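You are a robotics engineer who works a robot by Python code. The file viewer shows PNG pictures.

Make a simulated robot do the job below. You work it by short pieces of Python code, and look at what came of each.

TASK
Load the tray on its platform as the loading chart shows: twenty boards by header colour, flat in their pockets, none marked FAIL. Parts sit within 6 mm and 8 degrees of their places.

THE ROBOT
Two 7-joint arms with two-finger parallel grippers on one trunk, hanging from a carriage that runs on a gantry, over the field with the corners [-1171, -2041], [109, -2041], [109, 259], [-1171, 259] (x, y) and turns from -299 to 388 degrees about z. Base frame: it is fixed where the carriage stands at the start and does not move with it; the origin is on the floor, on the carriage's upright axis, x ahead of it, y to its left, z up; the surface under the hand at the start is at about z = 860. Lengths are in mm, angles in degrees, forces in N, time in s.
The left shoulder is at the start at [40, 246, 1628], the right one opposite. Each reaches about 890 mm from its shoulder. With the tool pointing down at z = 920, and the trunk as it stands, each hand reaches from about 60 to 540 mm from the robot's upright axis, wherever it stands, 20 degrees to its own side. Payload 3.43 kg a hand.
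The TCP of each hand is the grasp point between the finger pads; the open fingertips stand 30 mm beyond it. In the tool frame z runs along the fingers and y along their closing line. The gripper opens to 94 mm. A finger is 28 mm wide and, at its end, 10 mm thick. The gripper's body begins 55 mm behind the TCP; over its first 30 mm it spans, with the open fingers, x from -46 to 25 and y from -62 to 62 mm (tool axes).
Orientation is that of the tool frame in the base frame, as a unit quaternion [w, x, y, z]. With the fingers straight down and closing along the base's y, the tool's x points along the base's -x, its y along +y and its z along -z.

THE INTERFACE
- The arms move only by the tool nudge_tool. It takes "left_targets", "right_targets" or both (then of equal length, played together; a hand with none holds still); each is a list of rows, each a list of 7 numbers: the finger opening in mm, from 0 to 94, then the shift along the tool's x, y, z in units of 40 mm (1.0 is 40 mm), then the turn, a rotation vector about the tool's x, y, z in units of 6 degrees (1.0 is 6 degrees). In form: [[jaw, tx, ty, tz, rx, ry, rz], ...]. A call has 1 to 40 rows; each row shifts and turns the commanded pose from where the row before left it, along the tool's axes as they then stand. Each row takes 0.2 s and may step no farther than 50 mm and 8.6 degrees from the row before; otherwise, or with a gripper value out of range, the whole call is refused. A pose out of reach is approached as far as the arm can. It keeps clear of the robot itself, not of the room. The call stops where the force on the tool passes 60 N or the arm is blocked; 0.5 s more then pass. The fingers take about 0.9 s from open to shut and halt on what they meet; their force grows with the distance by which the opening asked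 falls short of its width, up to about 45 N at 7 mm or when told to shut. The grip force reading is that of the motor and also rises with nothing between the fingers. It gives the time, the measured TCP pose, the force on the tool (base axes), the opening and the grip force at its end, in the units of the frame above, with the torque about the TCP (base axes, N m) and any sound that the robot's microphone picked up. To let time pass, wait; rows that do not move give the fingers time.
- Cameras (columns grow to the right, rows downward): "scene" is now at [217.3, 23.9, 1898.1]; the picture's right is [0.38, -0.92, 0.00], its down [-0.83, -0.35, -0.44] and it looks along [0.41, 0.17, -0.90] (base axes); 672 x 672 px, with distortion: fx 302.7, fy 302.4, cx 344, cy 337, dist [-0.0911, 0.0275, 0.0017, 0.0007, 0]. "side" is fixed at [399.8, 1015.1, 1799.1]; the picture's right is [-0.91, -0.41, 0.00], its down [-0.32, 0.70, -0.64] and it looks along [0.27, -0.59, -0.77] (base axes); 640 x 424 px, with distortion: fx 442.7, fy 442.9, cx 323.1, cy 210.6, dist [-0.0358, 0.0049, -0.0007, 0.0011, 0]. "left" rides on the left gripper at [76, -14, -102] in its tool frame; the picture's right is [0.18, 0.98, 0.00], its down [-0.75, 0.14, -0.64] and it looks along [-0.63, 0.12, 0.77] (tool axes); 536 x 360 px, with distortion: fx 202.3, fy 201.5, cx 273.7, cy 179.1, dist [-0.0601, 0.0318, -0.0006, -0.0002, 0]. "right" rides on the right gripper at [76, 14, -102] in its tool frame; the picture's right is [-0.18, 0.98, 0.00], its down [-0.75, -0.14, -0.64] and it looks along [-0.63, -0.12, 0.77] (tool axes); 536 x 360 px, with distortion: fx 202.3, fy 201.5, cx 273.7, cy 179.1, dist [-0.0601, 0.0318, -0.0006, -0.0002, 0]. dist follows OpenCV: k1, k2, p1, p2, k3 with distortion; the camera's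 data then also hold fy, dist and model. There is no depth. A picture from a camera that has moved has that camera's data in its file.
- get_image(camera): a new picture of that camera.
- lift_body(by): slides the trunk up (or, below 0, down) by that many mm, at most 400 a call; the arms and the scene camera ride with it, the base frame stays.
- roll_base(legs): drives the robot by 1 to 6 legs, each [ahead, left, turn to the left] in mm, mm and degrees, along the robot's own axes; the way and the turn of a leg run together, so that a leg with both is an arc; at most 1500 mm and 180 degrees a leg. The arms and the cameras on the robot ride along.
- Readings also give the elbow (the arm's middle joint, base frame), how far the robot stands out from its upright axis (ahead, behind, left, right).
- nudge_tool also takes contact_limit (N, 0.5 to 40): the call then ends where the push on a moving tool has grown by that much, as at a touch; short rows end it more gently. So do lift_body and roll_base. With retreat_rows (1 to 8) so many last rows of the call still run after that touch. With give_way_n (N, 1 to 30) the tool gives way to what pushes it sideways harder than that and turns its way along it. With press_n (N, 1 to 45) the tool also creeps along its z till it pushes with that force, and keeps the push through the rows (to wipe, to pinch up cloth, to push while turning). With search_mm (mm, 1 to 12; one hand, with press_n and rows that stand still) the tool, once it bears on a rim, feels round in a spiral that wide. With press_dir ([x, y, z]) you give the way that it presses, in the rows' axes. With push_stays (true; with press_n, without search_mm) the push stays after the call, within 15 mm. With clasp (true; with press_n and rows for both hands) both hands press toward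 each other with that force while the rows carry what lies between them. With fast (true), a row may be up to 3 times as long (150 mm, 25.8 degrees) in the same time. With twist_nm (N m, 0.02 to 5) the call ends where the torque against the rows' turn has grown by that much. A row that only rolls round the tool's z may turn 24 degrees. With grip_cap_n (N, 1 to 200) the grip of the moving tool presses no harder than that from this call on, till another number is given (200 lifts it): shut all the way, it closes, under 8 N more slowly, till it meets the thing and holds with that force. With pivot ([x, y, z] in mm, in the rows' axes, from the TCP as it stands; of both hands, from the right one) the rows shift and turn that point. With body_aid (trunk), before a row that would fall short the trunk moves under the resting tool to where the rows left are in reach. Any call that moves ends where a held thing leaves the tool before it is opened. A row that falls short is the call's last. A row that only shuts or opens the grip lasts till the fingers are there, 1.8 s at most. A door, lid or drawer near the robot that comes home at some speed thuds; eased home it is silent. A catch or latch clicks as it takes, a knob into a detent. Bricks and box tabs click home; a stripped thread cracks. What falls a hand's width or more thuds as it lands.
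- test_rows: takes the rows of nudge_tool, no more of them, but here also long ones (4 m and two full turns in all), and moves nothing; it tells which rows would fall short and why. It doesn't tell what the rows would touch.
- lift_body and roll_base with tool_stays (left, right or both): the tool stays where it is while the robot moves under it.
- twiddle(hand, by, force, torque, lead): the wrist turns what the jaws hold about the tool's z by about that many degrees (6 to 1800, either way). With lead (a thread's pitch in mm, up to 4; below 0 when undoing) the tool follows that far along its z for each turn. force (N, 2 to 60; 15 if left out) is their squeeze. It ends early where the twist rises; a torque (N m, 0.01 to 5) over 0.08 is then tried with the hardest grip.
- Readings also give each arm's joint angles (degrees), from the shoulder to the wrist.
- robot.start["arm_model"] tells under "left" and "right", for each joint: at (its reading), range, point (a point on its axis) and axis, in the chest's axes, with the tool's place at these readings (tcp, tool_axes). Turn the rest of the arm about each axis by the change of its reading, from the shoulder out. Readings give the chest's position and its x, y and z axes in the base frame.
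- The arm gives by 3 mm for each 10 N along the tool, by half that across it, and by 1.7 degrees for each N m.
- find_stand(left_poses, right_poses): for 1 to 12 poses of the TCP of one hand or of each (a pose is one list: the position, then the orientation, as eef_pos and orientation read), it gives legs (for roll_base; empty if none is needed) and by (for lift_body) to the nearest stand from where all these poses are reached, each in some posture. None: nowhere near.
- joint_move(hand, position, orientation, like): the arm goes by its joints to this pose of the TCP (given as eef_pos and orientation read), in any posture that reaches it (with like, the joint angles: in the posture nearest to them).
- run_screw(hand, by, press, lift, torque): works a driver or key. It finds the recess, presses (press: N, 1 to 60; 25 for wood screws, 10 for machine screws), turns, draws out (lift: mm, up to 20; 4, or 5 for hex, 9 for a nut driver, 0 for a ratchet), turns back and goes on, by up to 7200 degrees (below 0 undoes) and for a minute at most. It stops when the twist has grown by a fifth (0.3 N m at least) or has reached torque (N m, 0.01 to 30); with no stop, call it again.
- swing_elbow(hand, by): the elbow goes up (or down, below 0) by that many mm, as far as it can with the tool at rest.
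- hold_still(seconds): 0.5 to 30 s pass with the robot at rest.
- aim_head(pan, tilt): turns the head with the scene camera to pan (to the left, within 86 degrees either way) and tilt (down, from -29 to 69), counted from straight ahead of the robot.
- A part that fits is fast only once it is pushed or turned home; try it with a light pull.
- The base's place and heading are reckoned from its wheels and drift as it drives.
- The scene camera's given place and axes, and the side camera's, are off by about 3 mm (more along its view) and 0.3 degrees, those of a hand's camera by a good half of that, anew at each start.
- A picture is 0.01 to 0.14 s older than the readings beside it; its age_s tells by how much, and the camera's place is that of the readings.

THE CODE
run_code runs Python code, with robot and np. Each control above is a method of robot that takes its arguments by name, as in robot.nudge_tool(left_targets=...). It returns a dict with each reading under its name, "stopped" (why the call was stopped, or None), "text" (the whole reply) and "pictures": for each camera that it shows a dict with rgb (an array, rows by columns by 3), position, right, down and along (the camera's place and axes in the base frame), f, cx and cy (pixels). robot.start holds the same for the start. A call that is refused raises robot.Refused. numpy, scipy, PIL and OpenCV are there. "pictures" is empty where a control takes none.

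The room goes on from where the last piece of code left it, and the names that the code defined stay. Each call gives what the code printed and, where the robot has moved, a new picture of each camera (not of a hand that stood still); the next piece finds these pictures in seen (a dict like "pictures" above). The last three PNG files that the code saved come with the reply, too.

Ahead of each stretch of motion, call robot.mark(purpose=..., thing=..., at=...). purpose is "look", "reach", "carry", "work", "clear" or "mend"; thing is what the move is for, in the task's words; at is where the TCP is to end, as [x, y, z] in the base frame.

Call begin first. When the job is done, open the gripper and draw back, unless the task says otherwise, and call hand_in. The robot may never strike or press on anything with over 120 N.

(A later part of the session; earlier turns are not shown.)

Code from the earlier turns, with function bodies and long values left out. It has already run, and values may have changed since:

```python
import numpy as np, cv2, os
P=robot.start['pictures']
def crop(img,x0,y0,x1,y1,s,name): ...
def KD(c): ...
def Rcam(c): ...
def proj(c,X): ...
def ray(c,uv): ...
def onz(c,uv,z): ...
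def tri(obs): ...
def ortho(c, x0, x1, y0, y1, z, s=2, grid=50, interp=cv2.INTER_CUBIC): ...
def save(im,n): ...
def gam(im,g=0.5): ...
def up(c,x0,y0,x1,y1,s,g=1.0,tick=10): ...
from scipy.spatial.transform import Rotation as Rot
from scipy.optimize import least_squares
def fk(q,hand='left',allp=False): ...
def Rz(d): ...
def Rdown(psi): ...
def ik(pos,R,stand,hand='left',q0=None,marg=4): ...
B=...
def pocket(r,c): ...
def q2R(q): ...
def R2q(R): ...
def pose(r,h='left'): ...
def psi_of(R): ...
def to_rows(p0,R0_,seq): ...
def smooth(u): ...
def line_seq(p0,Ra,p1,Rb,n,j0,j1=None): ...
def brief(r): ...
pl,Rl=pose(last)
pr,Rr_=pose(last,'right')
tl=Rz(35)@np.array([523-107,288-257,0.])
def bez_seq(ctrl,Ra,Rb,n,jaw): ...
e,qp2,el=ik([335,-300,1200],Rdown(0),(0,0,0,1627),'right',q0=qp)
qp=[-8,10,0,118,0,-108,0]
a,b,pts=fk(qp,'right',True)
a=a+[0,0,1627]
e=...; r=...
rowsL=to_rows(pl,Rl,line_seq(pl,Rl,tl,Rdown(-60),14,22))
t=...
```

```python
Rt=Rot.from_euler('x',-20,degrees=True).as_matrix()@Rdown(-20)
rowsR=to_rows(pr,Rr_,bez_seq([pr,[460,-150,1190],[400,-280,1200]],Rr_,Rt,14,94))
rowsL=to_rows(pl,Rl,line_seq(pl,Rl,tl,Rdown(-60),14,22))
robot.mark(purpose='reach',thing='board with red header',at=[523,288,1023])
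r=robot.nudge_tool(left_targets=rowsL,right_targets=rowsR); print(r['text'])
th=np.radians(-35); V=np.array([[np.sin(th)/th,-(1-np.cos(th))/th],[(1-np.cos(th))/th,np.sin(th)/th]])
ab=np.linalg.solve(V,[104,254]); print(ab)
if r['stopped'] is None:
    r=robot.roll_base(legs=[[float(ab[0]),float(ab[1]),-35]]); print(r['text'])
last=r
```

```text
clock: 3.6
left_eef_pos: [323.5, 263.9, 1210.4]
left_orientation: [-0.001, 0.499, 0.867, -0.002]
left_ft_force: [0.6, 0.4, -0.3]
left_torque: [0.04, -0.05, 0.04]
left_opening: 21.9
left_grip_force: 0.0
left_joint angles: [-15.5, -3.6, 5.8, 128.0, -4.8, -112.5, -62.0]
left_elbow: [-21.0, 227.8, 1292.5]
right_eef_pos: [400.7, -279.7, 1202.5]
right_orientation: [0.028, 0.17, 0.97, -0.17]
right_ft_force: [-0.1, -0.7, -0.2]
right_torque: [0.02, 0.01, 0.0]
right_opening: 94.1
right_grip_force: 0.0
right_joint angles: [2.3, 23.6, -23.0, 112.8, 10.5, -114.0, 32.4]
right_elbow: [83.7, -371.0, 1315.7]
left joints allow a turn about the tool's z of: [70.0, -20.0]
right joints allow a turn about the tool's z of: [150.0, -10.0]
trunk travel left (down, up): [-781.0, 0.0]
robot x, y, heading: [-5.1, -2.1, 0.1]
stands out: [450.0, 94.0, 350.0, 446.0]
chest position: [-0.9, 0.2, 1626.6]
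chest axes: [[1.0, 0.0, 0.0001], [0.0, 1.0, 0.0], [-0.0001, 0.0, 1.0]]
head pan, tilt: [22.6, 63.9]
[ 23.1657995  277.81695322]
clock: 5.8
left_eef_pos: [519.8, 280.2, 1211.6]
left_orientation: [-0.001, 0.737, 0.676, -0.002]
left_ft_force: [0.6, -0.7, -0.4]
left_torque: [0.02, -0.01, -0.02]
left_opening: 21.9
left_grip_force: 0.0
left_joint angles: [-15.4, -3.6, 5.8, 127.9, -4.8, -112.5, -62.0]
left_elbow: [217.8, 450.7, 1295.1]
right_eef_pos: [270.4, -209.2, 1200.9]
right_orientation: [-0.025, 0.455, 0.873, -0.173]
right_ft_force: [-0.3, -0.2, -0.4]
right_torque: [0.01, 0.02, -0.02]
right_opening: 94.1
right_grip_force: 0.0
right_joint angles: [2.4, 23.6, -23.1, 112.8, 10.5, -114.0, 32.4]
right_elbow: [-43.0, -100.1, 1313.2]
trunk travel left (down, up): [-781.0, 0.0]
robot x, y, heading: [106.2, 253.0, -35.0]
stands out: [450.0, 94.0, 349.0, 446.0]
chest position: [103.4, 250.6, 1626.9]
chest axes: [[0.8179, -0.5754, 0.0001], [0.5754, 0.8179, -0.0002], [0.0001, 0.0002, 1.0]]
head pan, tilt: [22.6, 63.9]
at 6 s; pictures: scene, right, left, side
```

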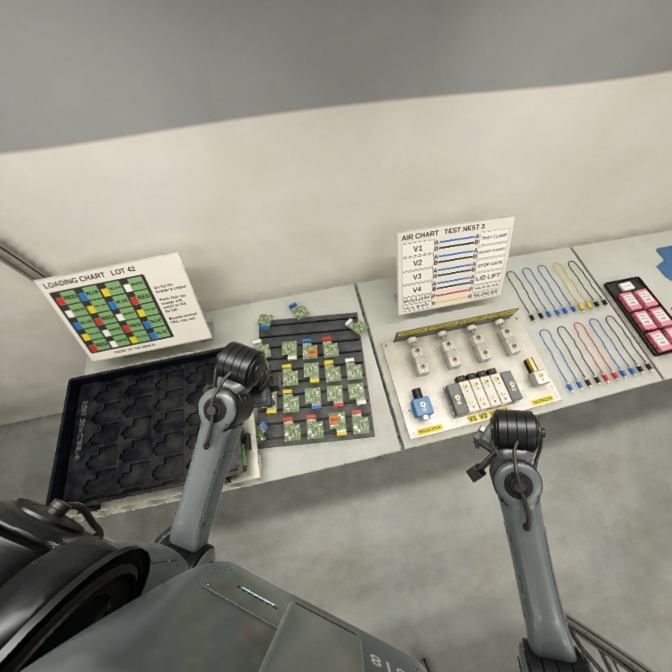

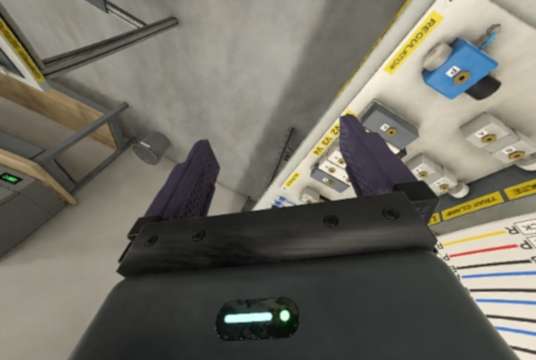

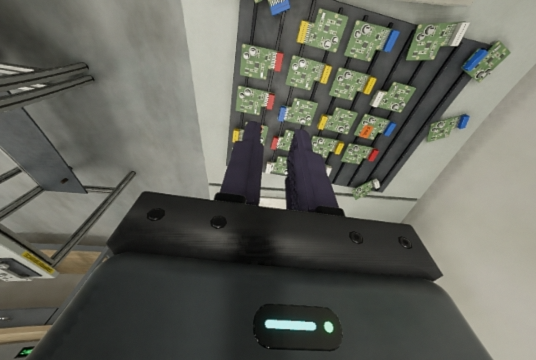

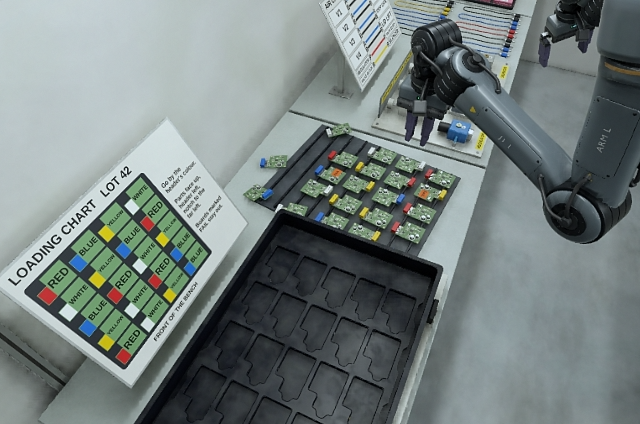

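```python
H={}  # history of readings with pictures
H['stand_hi']=dict(last); H['stand_hi']['pictures']=dict(seen)
print(last['pictures'].keys())
robot.mark(purpose='reach',thing='board with red header',at=[520,280,1023])
r=robot.lift_body(by=-187); brief(r); last=r
print(r['stands out'],r['trunk travel left (down, up)'])
```

```text
dict_keys([])
t 8.7 stop None p [ 520.   282.  1025.1] psi -94.94 zaxis [-0.004 -0.001 -1.   ] F [0.1, 0.9, 0.2] open 21.9 gf 0.1 q [-15.5, -3.5, 5.7, 127.9, -4.7, -112.4, -62.0] el [217.3, 452.7, 1108.0] chest [105.0, 251.4, 1441.6]
[450.0, 94.0, 350.0, 446.0] [-594.0, 187.0]
at 9 s; pictures: scene, right, left, side
```

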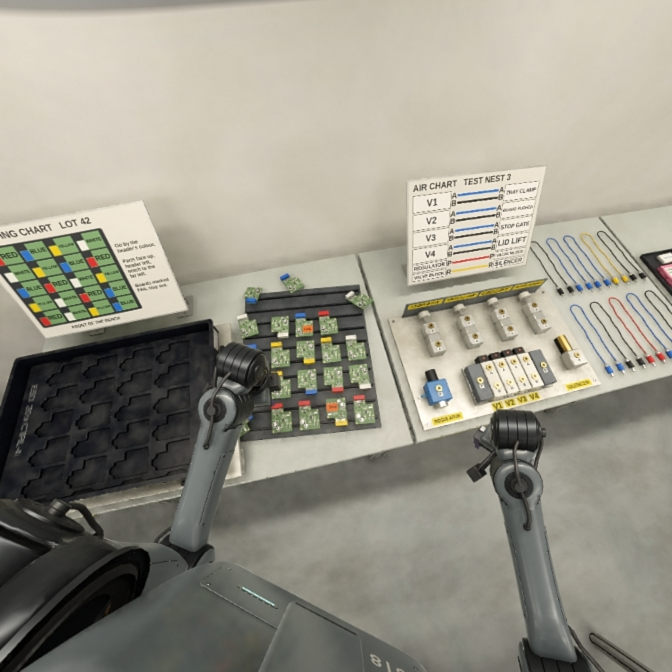

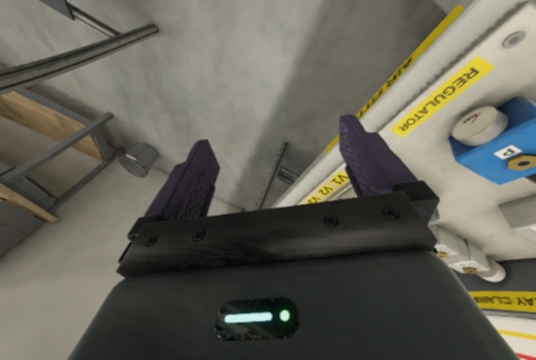

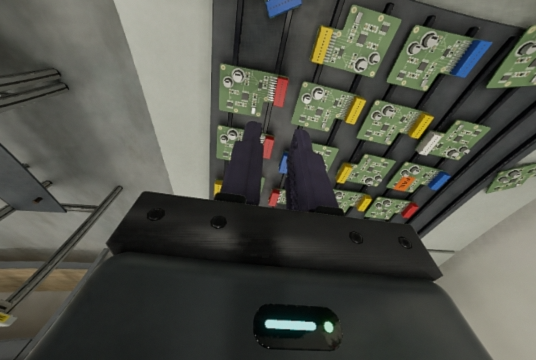

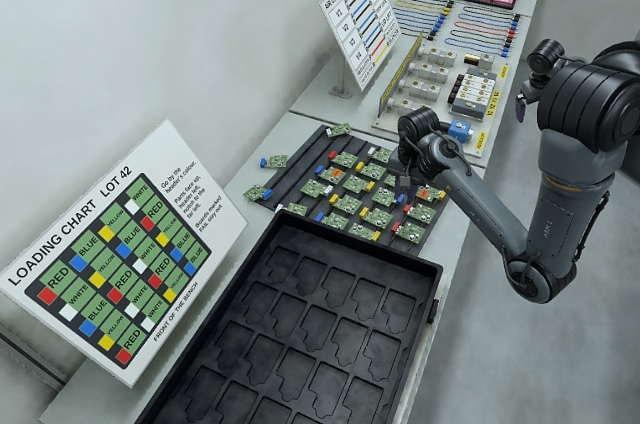

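```python
H['stand_lo']=dict(last); H['stand_lo']['pictures']=dict(seen)
c=seen['left']; p,R=pose(last)
print(c['position'],R.T@(c['position']-p),(Rcam(c)@R).round(4))
c2=H['stand_hi']['pictures']['left']; p2,R2=pose(H['stand_hi']); print(R2.T@(c2['position']-p2),(Rcam(c2)@R2).round(4))
save(up(c,205,0,405,150,7),'a.png')
save(ortho(c,430,740,220,400,876,4,grid=20),'b.png')
```

```text
[ 512.4  359.  1126.6] [  75.89653352  -14.63175624 -101.56100585] [[ 1.832e-01  9.831e-01 -9.000e-04]
 [-7.547e-01  1.400e-01 -6.410e-01]
 [-6.300e-01  1.181e-01  7.676e-01]]
[  75.59058281  -13.50723371 -102.96522922] [[ 0.1835  0.9831  0.    ]
 [-0.7546  0.1408 -0.641 ]
 [-0.6301  0.1175  0.7676]]
at 9 s; pictures: a.png, b.png
```

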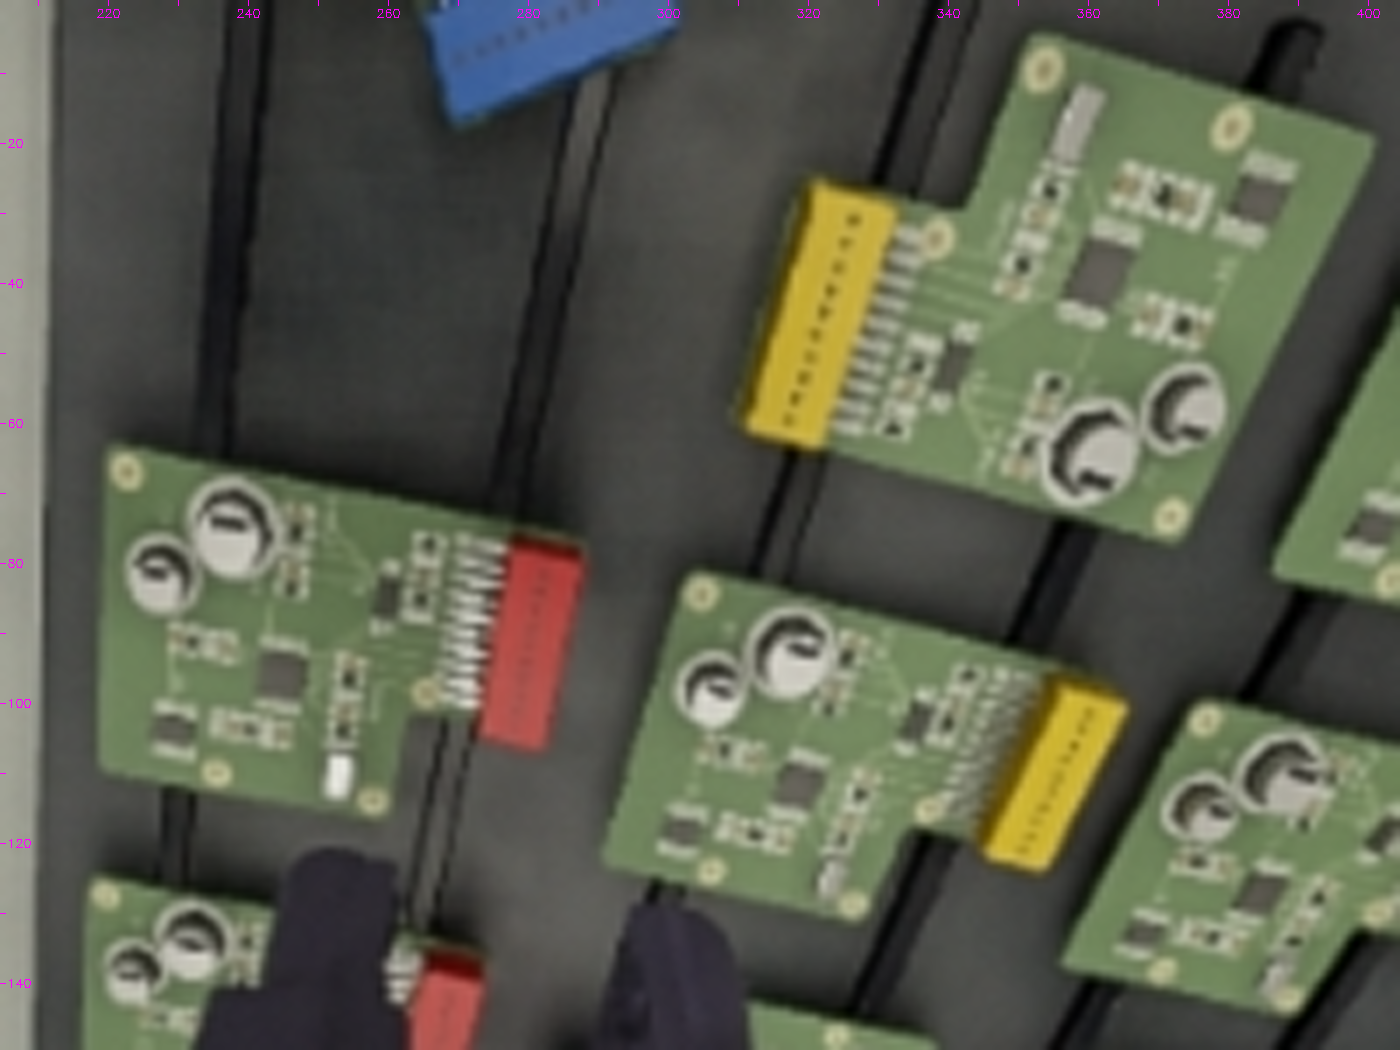

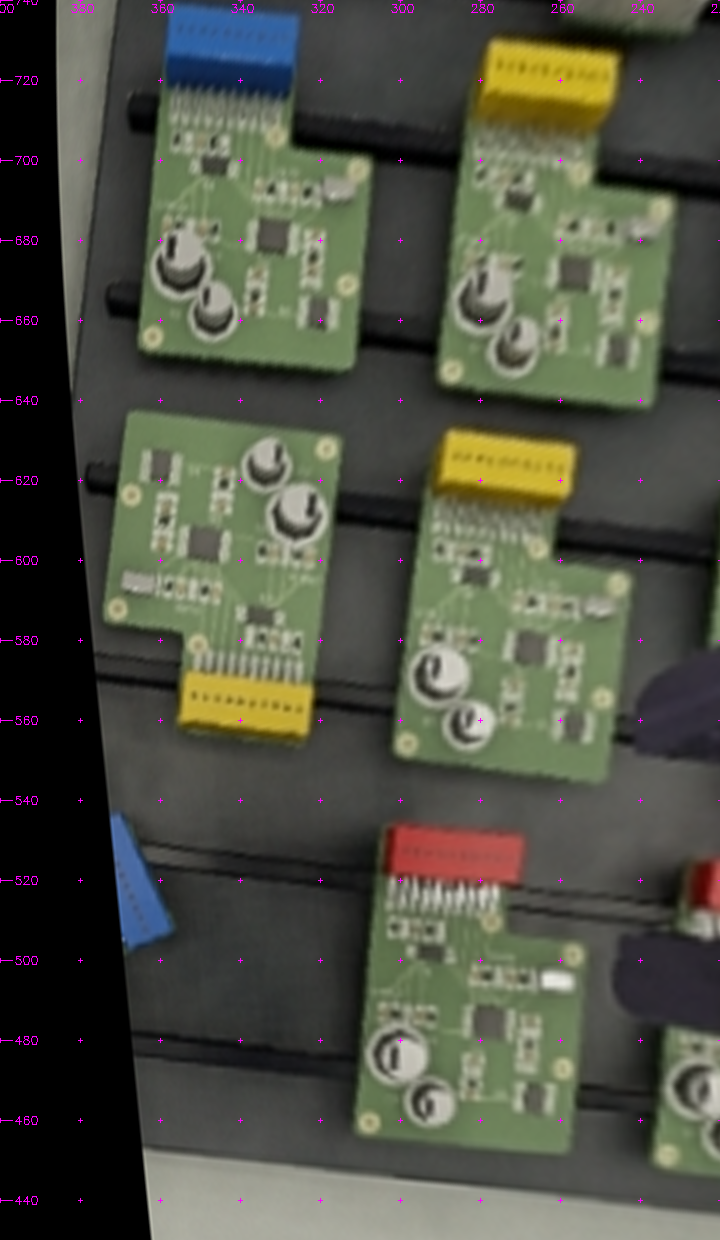

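```python
def toolcam(c0,Tc=None,Rc=None):
    d=dict(c0); d['position']=np.array([76,-14,-102.]) if Tc is None else Tc
    Rc=RC0 if Rc is None else Rc
    d['right'],d['down'],d['along']=Rc
    return d
RC0=Rot.from_matrix(np.array([[.1825,.9832,0],[-.7545,.1401,-.6412],[-.6304,.117,.7674]])).as_matrix()
def draw(im,c,pts,x0,y0,s,col=(0,255,255),closed=True):
    uv=proj(c,np.array(pts,float)); q=((uv-[x0,y0]+.5)*s-.5)
    cv2.polylines(im,[np.round(q*16).astype(np.int32)],closed,col,1,cv2.LINE_AA,4)
ims=[]
for c0,op,box in [(P['left'],94.4,(150,90,250,200)),(P['left'],94.4,(315,110,415,220)),(seen['left'],21.9,(215,105,345,215))]:
    tc=toolcam(c0); im=up(c0,*box,6.5,0.55)
    for sg in (-1,1):
        y=sg*op/2
        draw(im,tc,[[14,y,30],[14,y+sg*10,30],[-14,y+sg*10,30],[-14,y,30]],box[0],box[1],6.5)
        draw(im,tc,[[14,y,30],[14,y,-20],[-14,y,-20],[-14,y,30]],box[0],box[1],6.5,(255,255,0))
    ims.append(im)
save(np.hstack(ims[:2]),'a.png'); save(ims[2],'b.png')
save(np.hstack([up(H['stand_hi']['pictures']['side'],385,70,465,160,8,0.6),up(P['side'],425,140,505,230,8,0.6)]),'c.png')
```

```text
at 9 s; pictures: a.png, b.png, c.png
```

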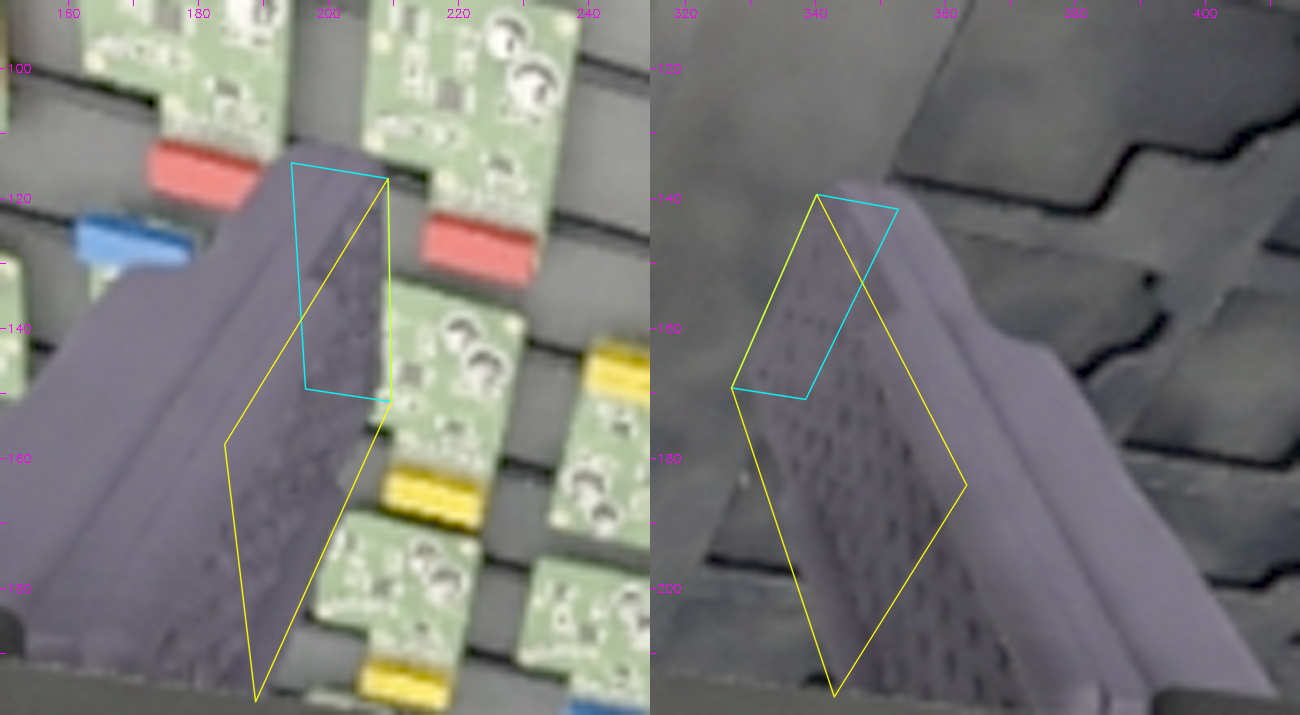

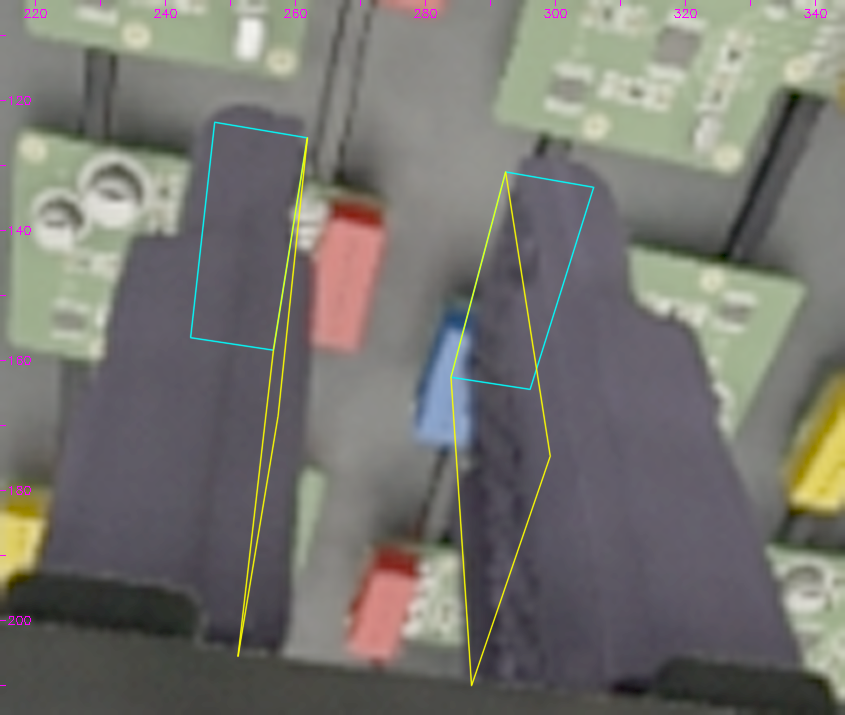

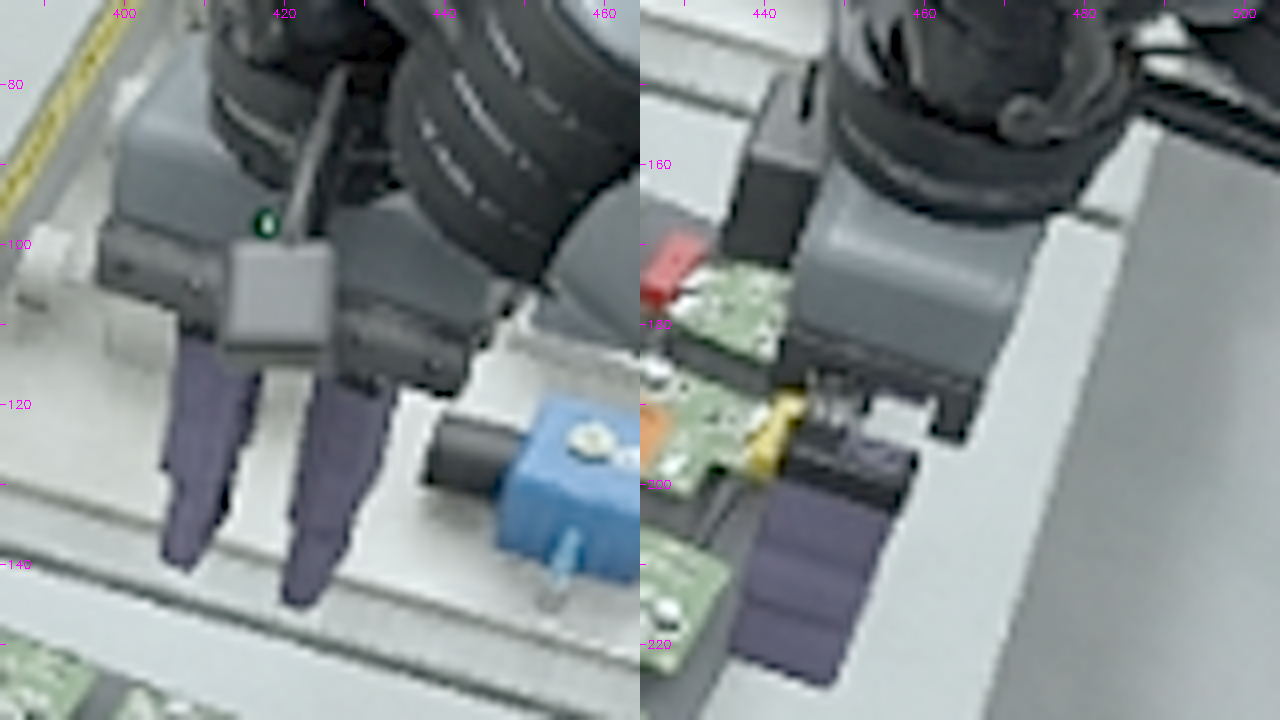

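```python
def go(seq,test=True,**kw):
    global last,CMD
    p,R=CMD
    rows=to_rows(p,R,seq)
    if test:
        t=robot.test_rows(left_targets=rows)
        if 'every row' not in t['text']:
            print('NOT MOVED:',t['text']); return None
    r=robot.nudge_tool(left_targets=rows,**kw); last=r
    CMD=(seq[-1][1].copy(),seq[-1][2].copy())
    pm,Rm=pose(r)
    print('err',(pm-CMD[0]).round(1),np.degrees(Rot.from_matrix(Rm@CMD[1].T).as_rotvec()).round(2),end=' ')
    brief(r)
    if r['stopped']: print(r['text']); CMD=(pm,Rm)
    return r
CMD=(np.array([520.,281.3,1024.3]),Rdown(-95.1))
robot.mark(purpose='reach',thing='board with red header',at=[526,289,945])
r=go(line_seq(*CMD,[525.9,288.8,945],Rdown(-95.3),5,22))
H['r1_hover']=r
save(up(r['pictures']['left'],165,40,345,180,7),'a.png')
```

```text
err [-2.9  0.2  1.4] [-0.07  0.25  0.36] t 10.1 stop None p [523.  289.  946.4] psi -94.94 zaxis [-0.004 -0.001 -1.   ] F [0.1, -0.1, 0.1] open 21.9 gf 0.1 q [-18.1, -3.2, 7.0, 117.4, -5.0, -99.3, -62.6] el [209.9, 463.1, 1109.9] chest [105.0, 251.4, 1441.6]
Traceback (most recent call last):
  File "code19", line 21, in <module>
    save(up(r['pictures']['left'],165,40,345,180,7),'a.png')
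            ~~~~~~~~~~~~~^^^^^^^^
KeyError: 'left'
at 10 s; pictures: scene, left, side
```

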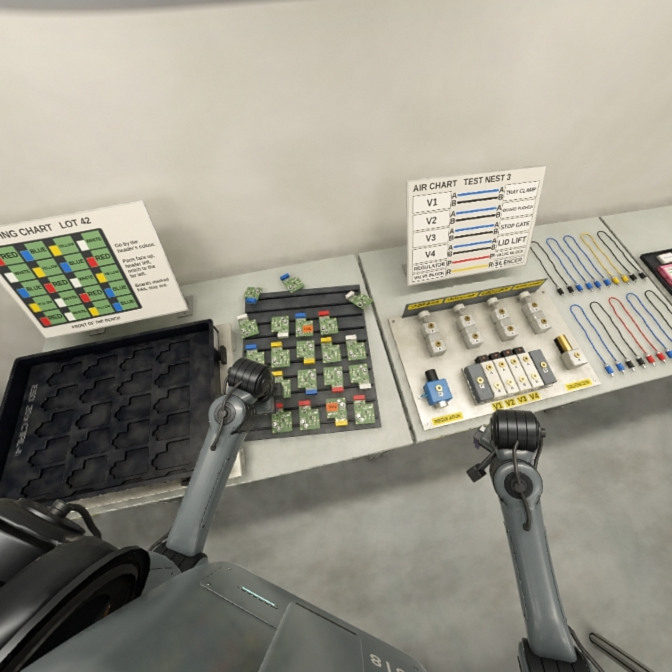

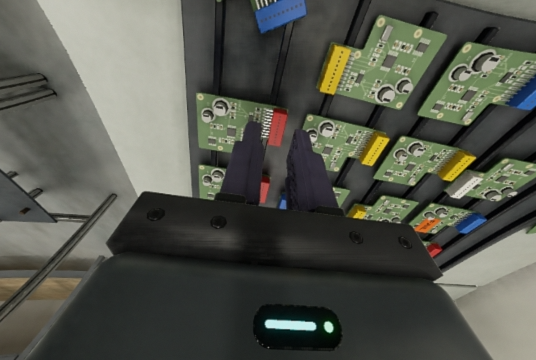

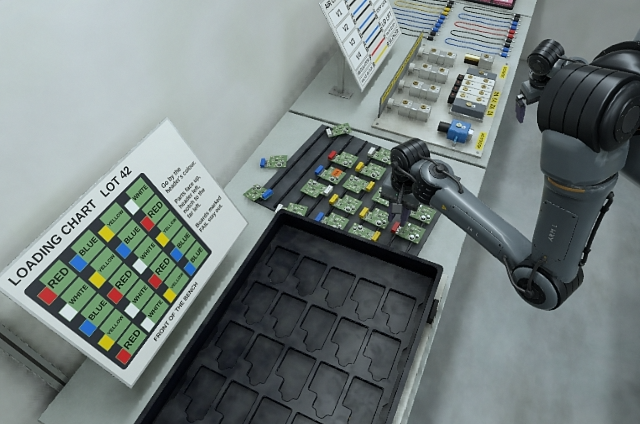

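```python
def snap(name=None,cams=('left',)):
    d=dict(last); d['pictures']={}
    for cam in cams:
        g=robot.get_image(camera=cam); d['pictures'][cam]=g['pictures'][cam]
    if name: H[name]=d
    return d
g=robot.get_image(camera='left'); print(g.keys(),g['text'])
d=snap('r1_hover'); c=d['pictures']['left']
print(c['position'],seen['left']['position'],np.abs(c['rgb'].astype(float)-seen['left']['rgb']).mean())
CHEST=np.array([104.2,251.0,1440.8]); HEAD=-35.1
def fkb(r):
    a,b=fk(r['left_joint angles']); Rb=Rz(HEAD); return Rb@a+CHEST,Rb@b
for k in ('stand_lo','r1_hover'):
    a,b=fkb(H[k]); p,R=pose(H[k]); cc=H[k]['pictures']['left']
    print(k,a.round(1),psi_of(b).round(2),b[:,2].round(4),p,(cc['position']-R@[76,-14,-102]).round(1))
save(up(c,185,80,325,180,10),'a.png')
save(up(c,310,5,450,125,10),'b.png')
```

```text
dict_keys(['stopped', 'text', 'taken', 'pictures']) taken
[ 516.5  365.1 1049. ] [ 516.5  365.1 1049. ] 3.3376416528468766
stand_lo [ 520.5  281.3 1023.5] -95.03 [-0.0036  0.0011 -1.    ] [ 520.   282.  1025.1] [ 519.4  282.  1024.7]
r1_hover [524.8 288.5 945.3] -94.99 [-0.0037  0.0012 -1.    ] [523.  289.  946.4] [523.5 288.1 947.1]
at 10 s; pictures: a.png, b.png
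```

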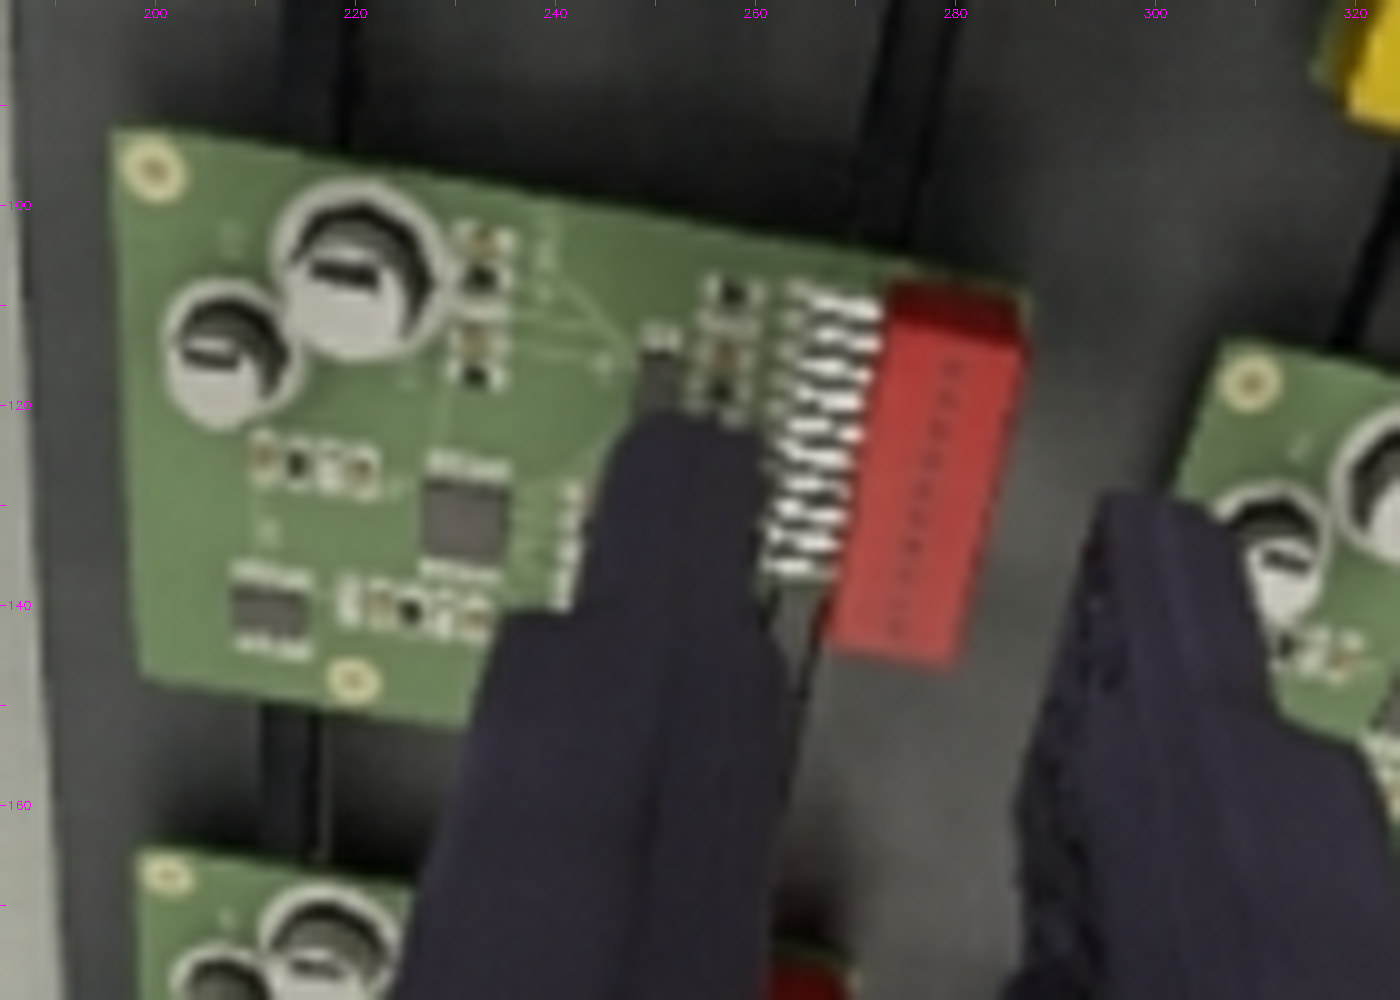

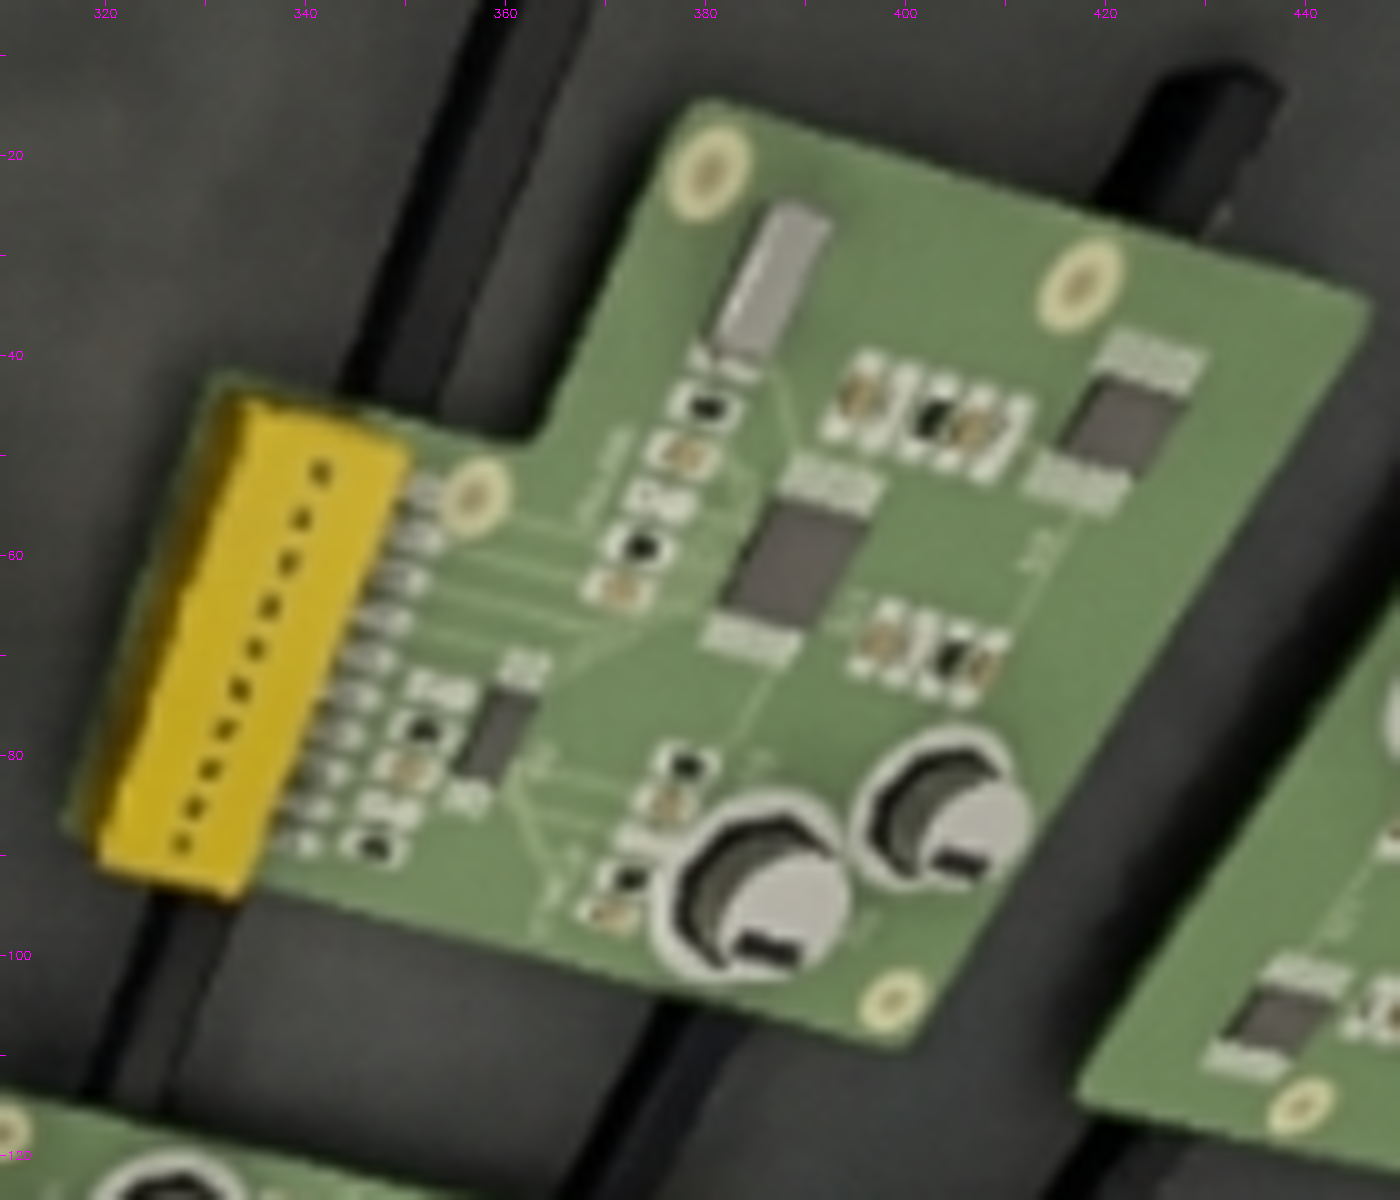

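```python
def camof(d,Tc=None,Rc=None):
    # fused tool pose from TCP reading, camera place and joint angles
    c=d['pictures']['left']; p,R=pose(d)
    R2=Rcam(c).T@RC0
    Rm=Rot.from_matrix([R,R2]).mean().as_matrix()
    pm=(p+c['position']-Rm@np.array([76,-14,-102.]))/2
    return pm,Rm
def mkcam(c0,p,R,Tc=None,Rc=None):
    Tc=TC if Tc is None else Tc; Rc=RC if Rc is None else Rc
    d=dict(c0); d['position']=p+R@Tc; d['right'],d['down'],d['along']=Rc@R.T
    return d
TC=np.array([76,-14,-102.]); RC=RC0.copy()
def padfind(c,uv,r=3):
    im=c['rgb'].astype(float); s=im[...,0]+im[...,1]*0.0
    x,y=uv
    for _ in range(5):
        xs,ys=np.meshgrid(np.arange(int(x)-r-1,int(x)+r+3),np.arange(int(y)-r-1,int(y)+r+3))
        w=np.clip(s[ys,xs]-135,0,40)*np.clip(r+.5-np.hypot(xs-x,ys-y),0,1)
        x,y=(w*xs).sum()/w.sum(),(w*ys).sum()/w.sum()
    return x,y
save(up(H['stand_hi']['pictures']['left'],230,0,410,125,7.5),'a.png')
save(up(H['r1_hover']['pictures']['left'],295,30,536,200,6),'b.png')
```

```text
at 10 s; pictures: a.png, b.png
```

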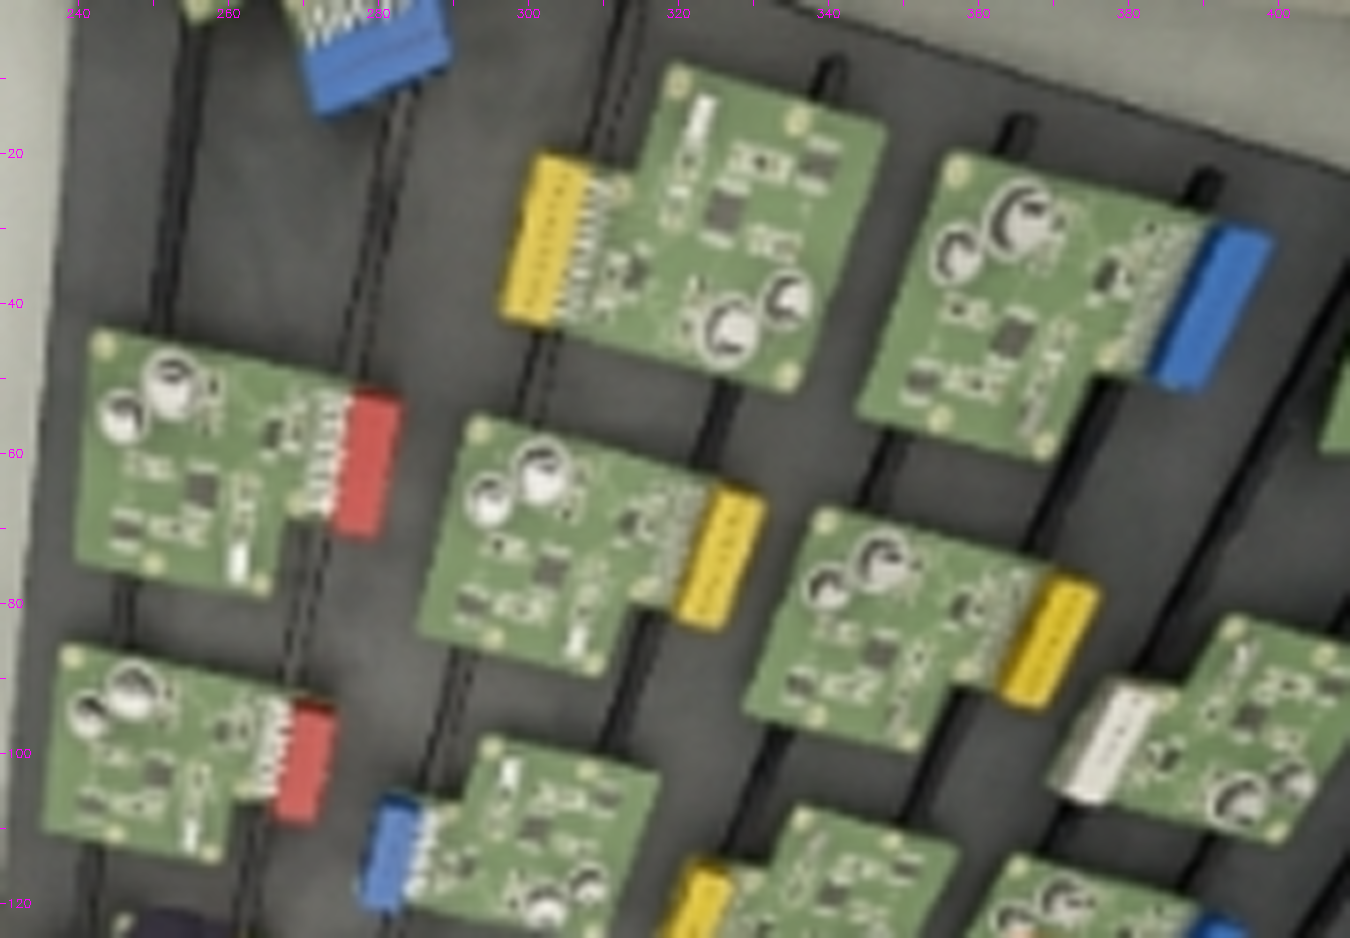

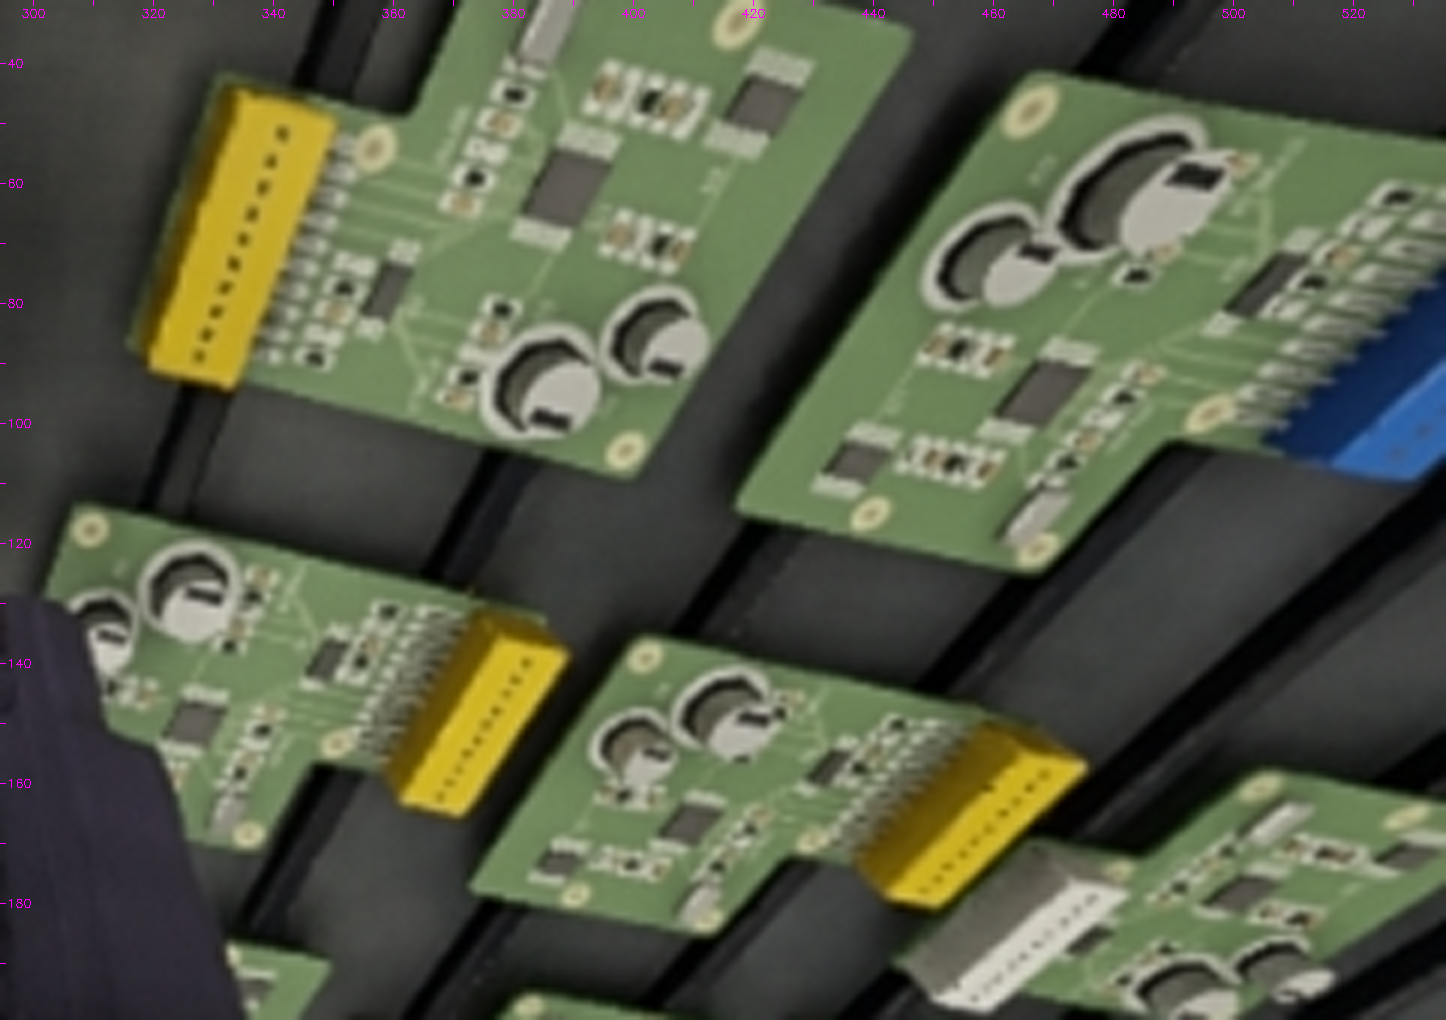

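```python
def A(x0,y0,s): return lambda X,Y:(x0+X/s-.5,y0+Y/s-.5)
hi=A(230,0,7.5); lo=A(205,0,7); hv1=A(185,80,10); hv2=A(310,5,10); hv3=A(295,30,6)
obs=[]
def add(view,b,f,**pts):
    for k,v in pts.items(): obs.append((view,b,k,f(*v)))
add('stand_hi','r1',hi,T=(103,346),M=(152,564),O=(262,584),I=(299,510))
add('stand_hi','y1',hi,T=(788,376),M=(797,121),O=(678,82),I=(618,189))
add('stand_hi','y2',hi,T=(479,430),M=(492,637),O=(594,663),I=(643,592))
add('stand_hi','b2',hi,T=(957,171),M=(939,419),O=(1044,446),I=(1108,360))
add('stand_hi','y3',hi,T=(825,520),M=(817,715),O=(911,738),I=(965,673))
add('stand_lo','r1',lo,T=(127,470),M=(216,773),O=(372,800),I=(426,692))
add('stand_lo','y1',lo,T=(1170,516),M=(1231,129),O=(1043,69),I=(936,239),h0=(789,419),h1=(853,219))
add('stand_lo','y2',lo,T=(701,593),M=(710,870),O=(852,905),I=(929,809))
add('stand_lo','y3',lo,T=(1206,719),M=(1163,970),O=(1288,1000),I=(1378,913))
add('r1_hover','r1',hv1,T=(155,171),M=(353,680),cT=(109,126),cW=(139,680),tis=(887,327),tos=(1025,347),ton=(955,670),tin=(828,650),bis=(890,281),bos=(1018,298),h0=(953,366),h1=(897,630))
add('r1_hover','y1',hv2,O=(709,174),M=(1081,286),I=(473,498),T=(893,1001),cO=(698,92),cW=(1378,300),cT=(903,1054),cI=(535,446),cN=(219,366),cS=(60,826),ton=(249,398),tin=(414,445),tis=(240,903),tos=(96,865),h1=(320,471),h0=(182,844))
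add('r1_hover','y2',hv3,T=(90,529),O=(247,835),I=(336,744),h0=(527,663),h1=(440,797),tos=(571,655),ton=(464,818),tin=(400,805),tis=(505,641),bis=(478,608))
add('r1_hover','y3',hv3,T=(645,657),M=(575,894),O=(705,920),I=(812,840),h0=(1045,769),h1=(923,890),tos=(1090,766),ton=(937,910),tin=(885,899),bis=(982,718))
add('r1_hover','b2',hv3,T=(1029,111),M=(870,514),O=(1036,550),I=(1210,415))
views=['stand_hi','stand_lo','r1_hover']; bs=['r1','y1','y2','y3','b2']
VP={v:camof(H[v]) for v in views}
names=['Tu','Tv','Mu','Mv','Ou','Ov','Iu','Iv','ut','vs','vw','un','vn','ue','hw','hl','hh','hv0','hv1','hu']
g0=np.array([-68,13,-53,-34,-21,-34,-15,-14,-71,16,-37.5,-18,-17,7,6,15.5,9,12,-12,0.])
def model(g):
    G=dict(zip(names,g)); G=type('G',(),G)
    return dict(T=(G.Tu,G.Tv,0),M=(G.Mu,G.Mv,0),O=(G.Ou,G.Ov,0),I=(G.Iu,G.Iv,0),cT=(G.ut,G.vs,0),cW=(G.ut,G.vw,0),cO=(G.un,G.vw,0),cI=(G.un,G.vn,0),cN=(G.ue,G.vn,0),cS=(G.ue,G.vs,0),
      tis=(-G.hw,G.hl,G.hh),tos=(G.hw,G.hl,G.hh),ton=(G.hw,-G.hl,G.hh),tin=(-G.hw,-G.hl,G.hh),bis=(-G.hw,G.hl,0),bos=(G.hw,G.hl,0),h0=(G.hu,G.hv0,G.hh),h1=(G.hu,G.hv1,G.hh))
def res(x):
    g=x[:20]; z=x[20]; bp=x[21:36].reshape(5,3); dv=x[36:54].reshape(3,6); dr=x[54:57]; M=model(g); out=[]
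    Rc=RC0@Rot.from_rotvec(np.radians(dr)).as_matrix()
    cams={v:mkcam(H[v]['pictures']['left'],VP[v][0]+dv[i,:3],Rot.from_rotvec(np.radians(dv[i,3:])).as_matrix()@VP[v][1],Rc=Rc) for i,v in enumerate(views)}
    for v,b,k,uv in obs:
        q=bp[bs.index(b)]; X=Rz(q[2])@np.array(M[k])+[q[0],q[1],z]
        out+=list((proj(cams[v],X[None])[0]-uv)/(0.2 if len(k)==1 or k[0]=='h' else 0.5))
    return np.r_[out,(dv[:,:3]/0.6).ravel(),(dv[:,3:]/0.06).ravel(),dr/0.2]
x0=np.r_[g0,876,np.array([B[b] for b in bs],float).ravel(),np.zeros(21)]
s=least_squares(res,x0,loss='soft_l1'); x=s.x
cov=np.linalg.inv(s.jac.T@s.jac); sd=np.sqrt(np.diag(cov))
print(dict(zip(names,x[:20].round(2)))); print('z',x[20],sd[20],'hh sd',sd[16]); print(x[21:36].reshape(5,3).round(2)); print(x[36:54].reshape(3,6).round(2),x[54:].round(2)); print(np.sqrt(np.mean(s.fun**2)))
```

```text
{'Tu': np.float64(-67.93), 'Tv': np.float64(13.02), 'Mu': np.float64(-50.36), 'Mv': np.float64(-33.97), 'Ou': np.float64(-21.72), 'Ov': np.float64(-34.03), 'Iu': np.float64(-15.13), 'Iv': np.float64(-12.98), 'ut': np.float64(-71.2), 'vs': np.float64(16.3), 'vw': np.float64(-37.57), 'un': np.float64(-18.44), 'vn': np.float64(-16.57), 'ue': np.float64(6.45), 'hw': np.float64(5.74), 'hl': np.float64(15.52), 'hh': np.float64(10.86), 'hv0': np.float64(12.87), 'hv1': np.float64(-12.52), 'hu': np.float64(-0.14)}
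z 877.0377556801376 1.3147806432779359 hh sd 0.16228269285662664
[[525.58 287.78  -5.07]
 [561.65 338.57 172.94]
 [619.25 275.53  -7.64]
 [712.52 265.26  -6.87]
 [721.55 341.36  -5.47]]
[[-0.05  0.03 -0.15  0.01  0.   -0.06]
 [ 0.15 -0.87  0.69  0.    0.01  0.01]
 [-0.09  0.74 -0.35 -0.01 -0.    0.03]] [-0.1   0.03 -0.  ]
0.7366367729032615
at 10 s; pictures: none, as the robot has not moved
```

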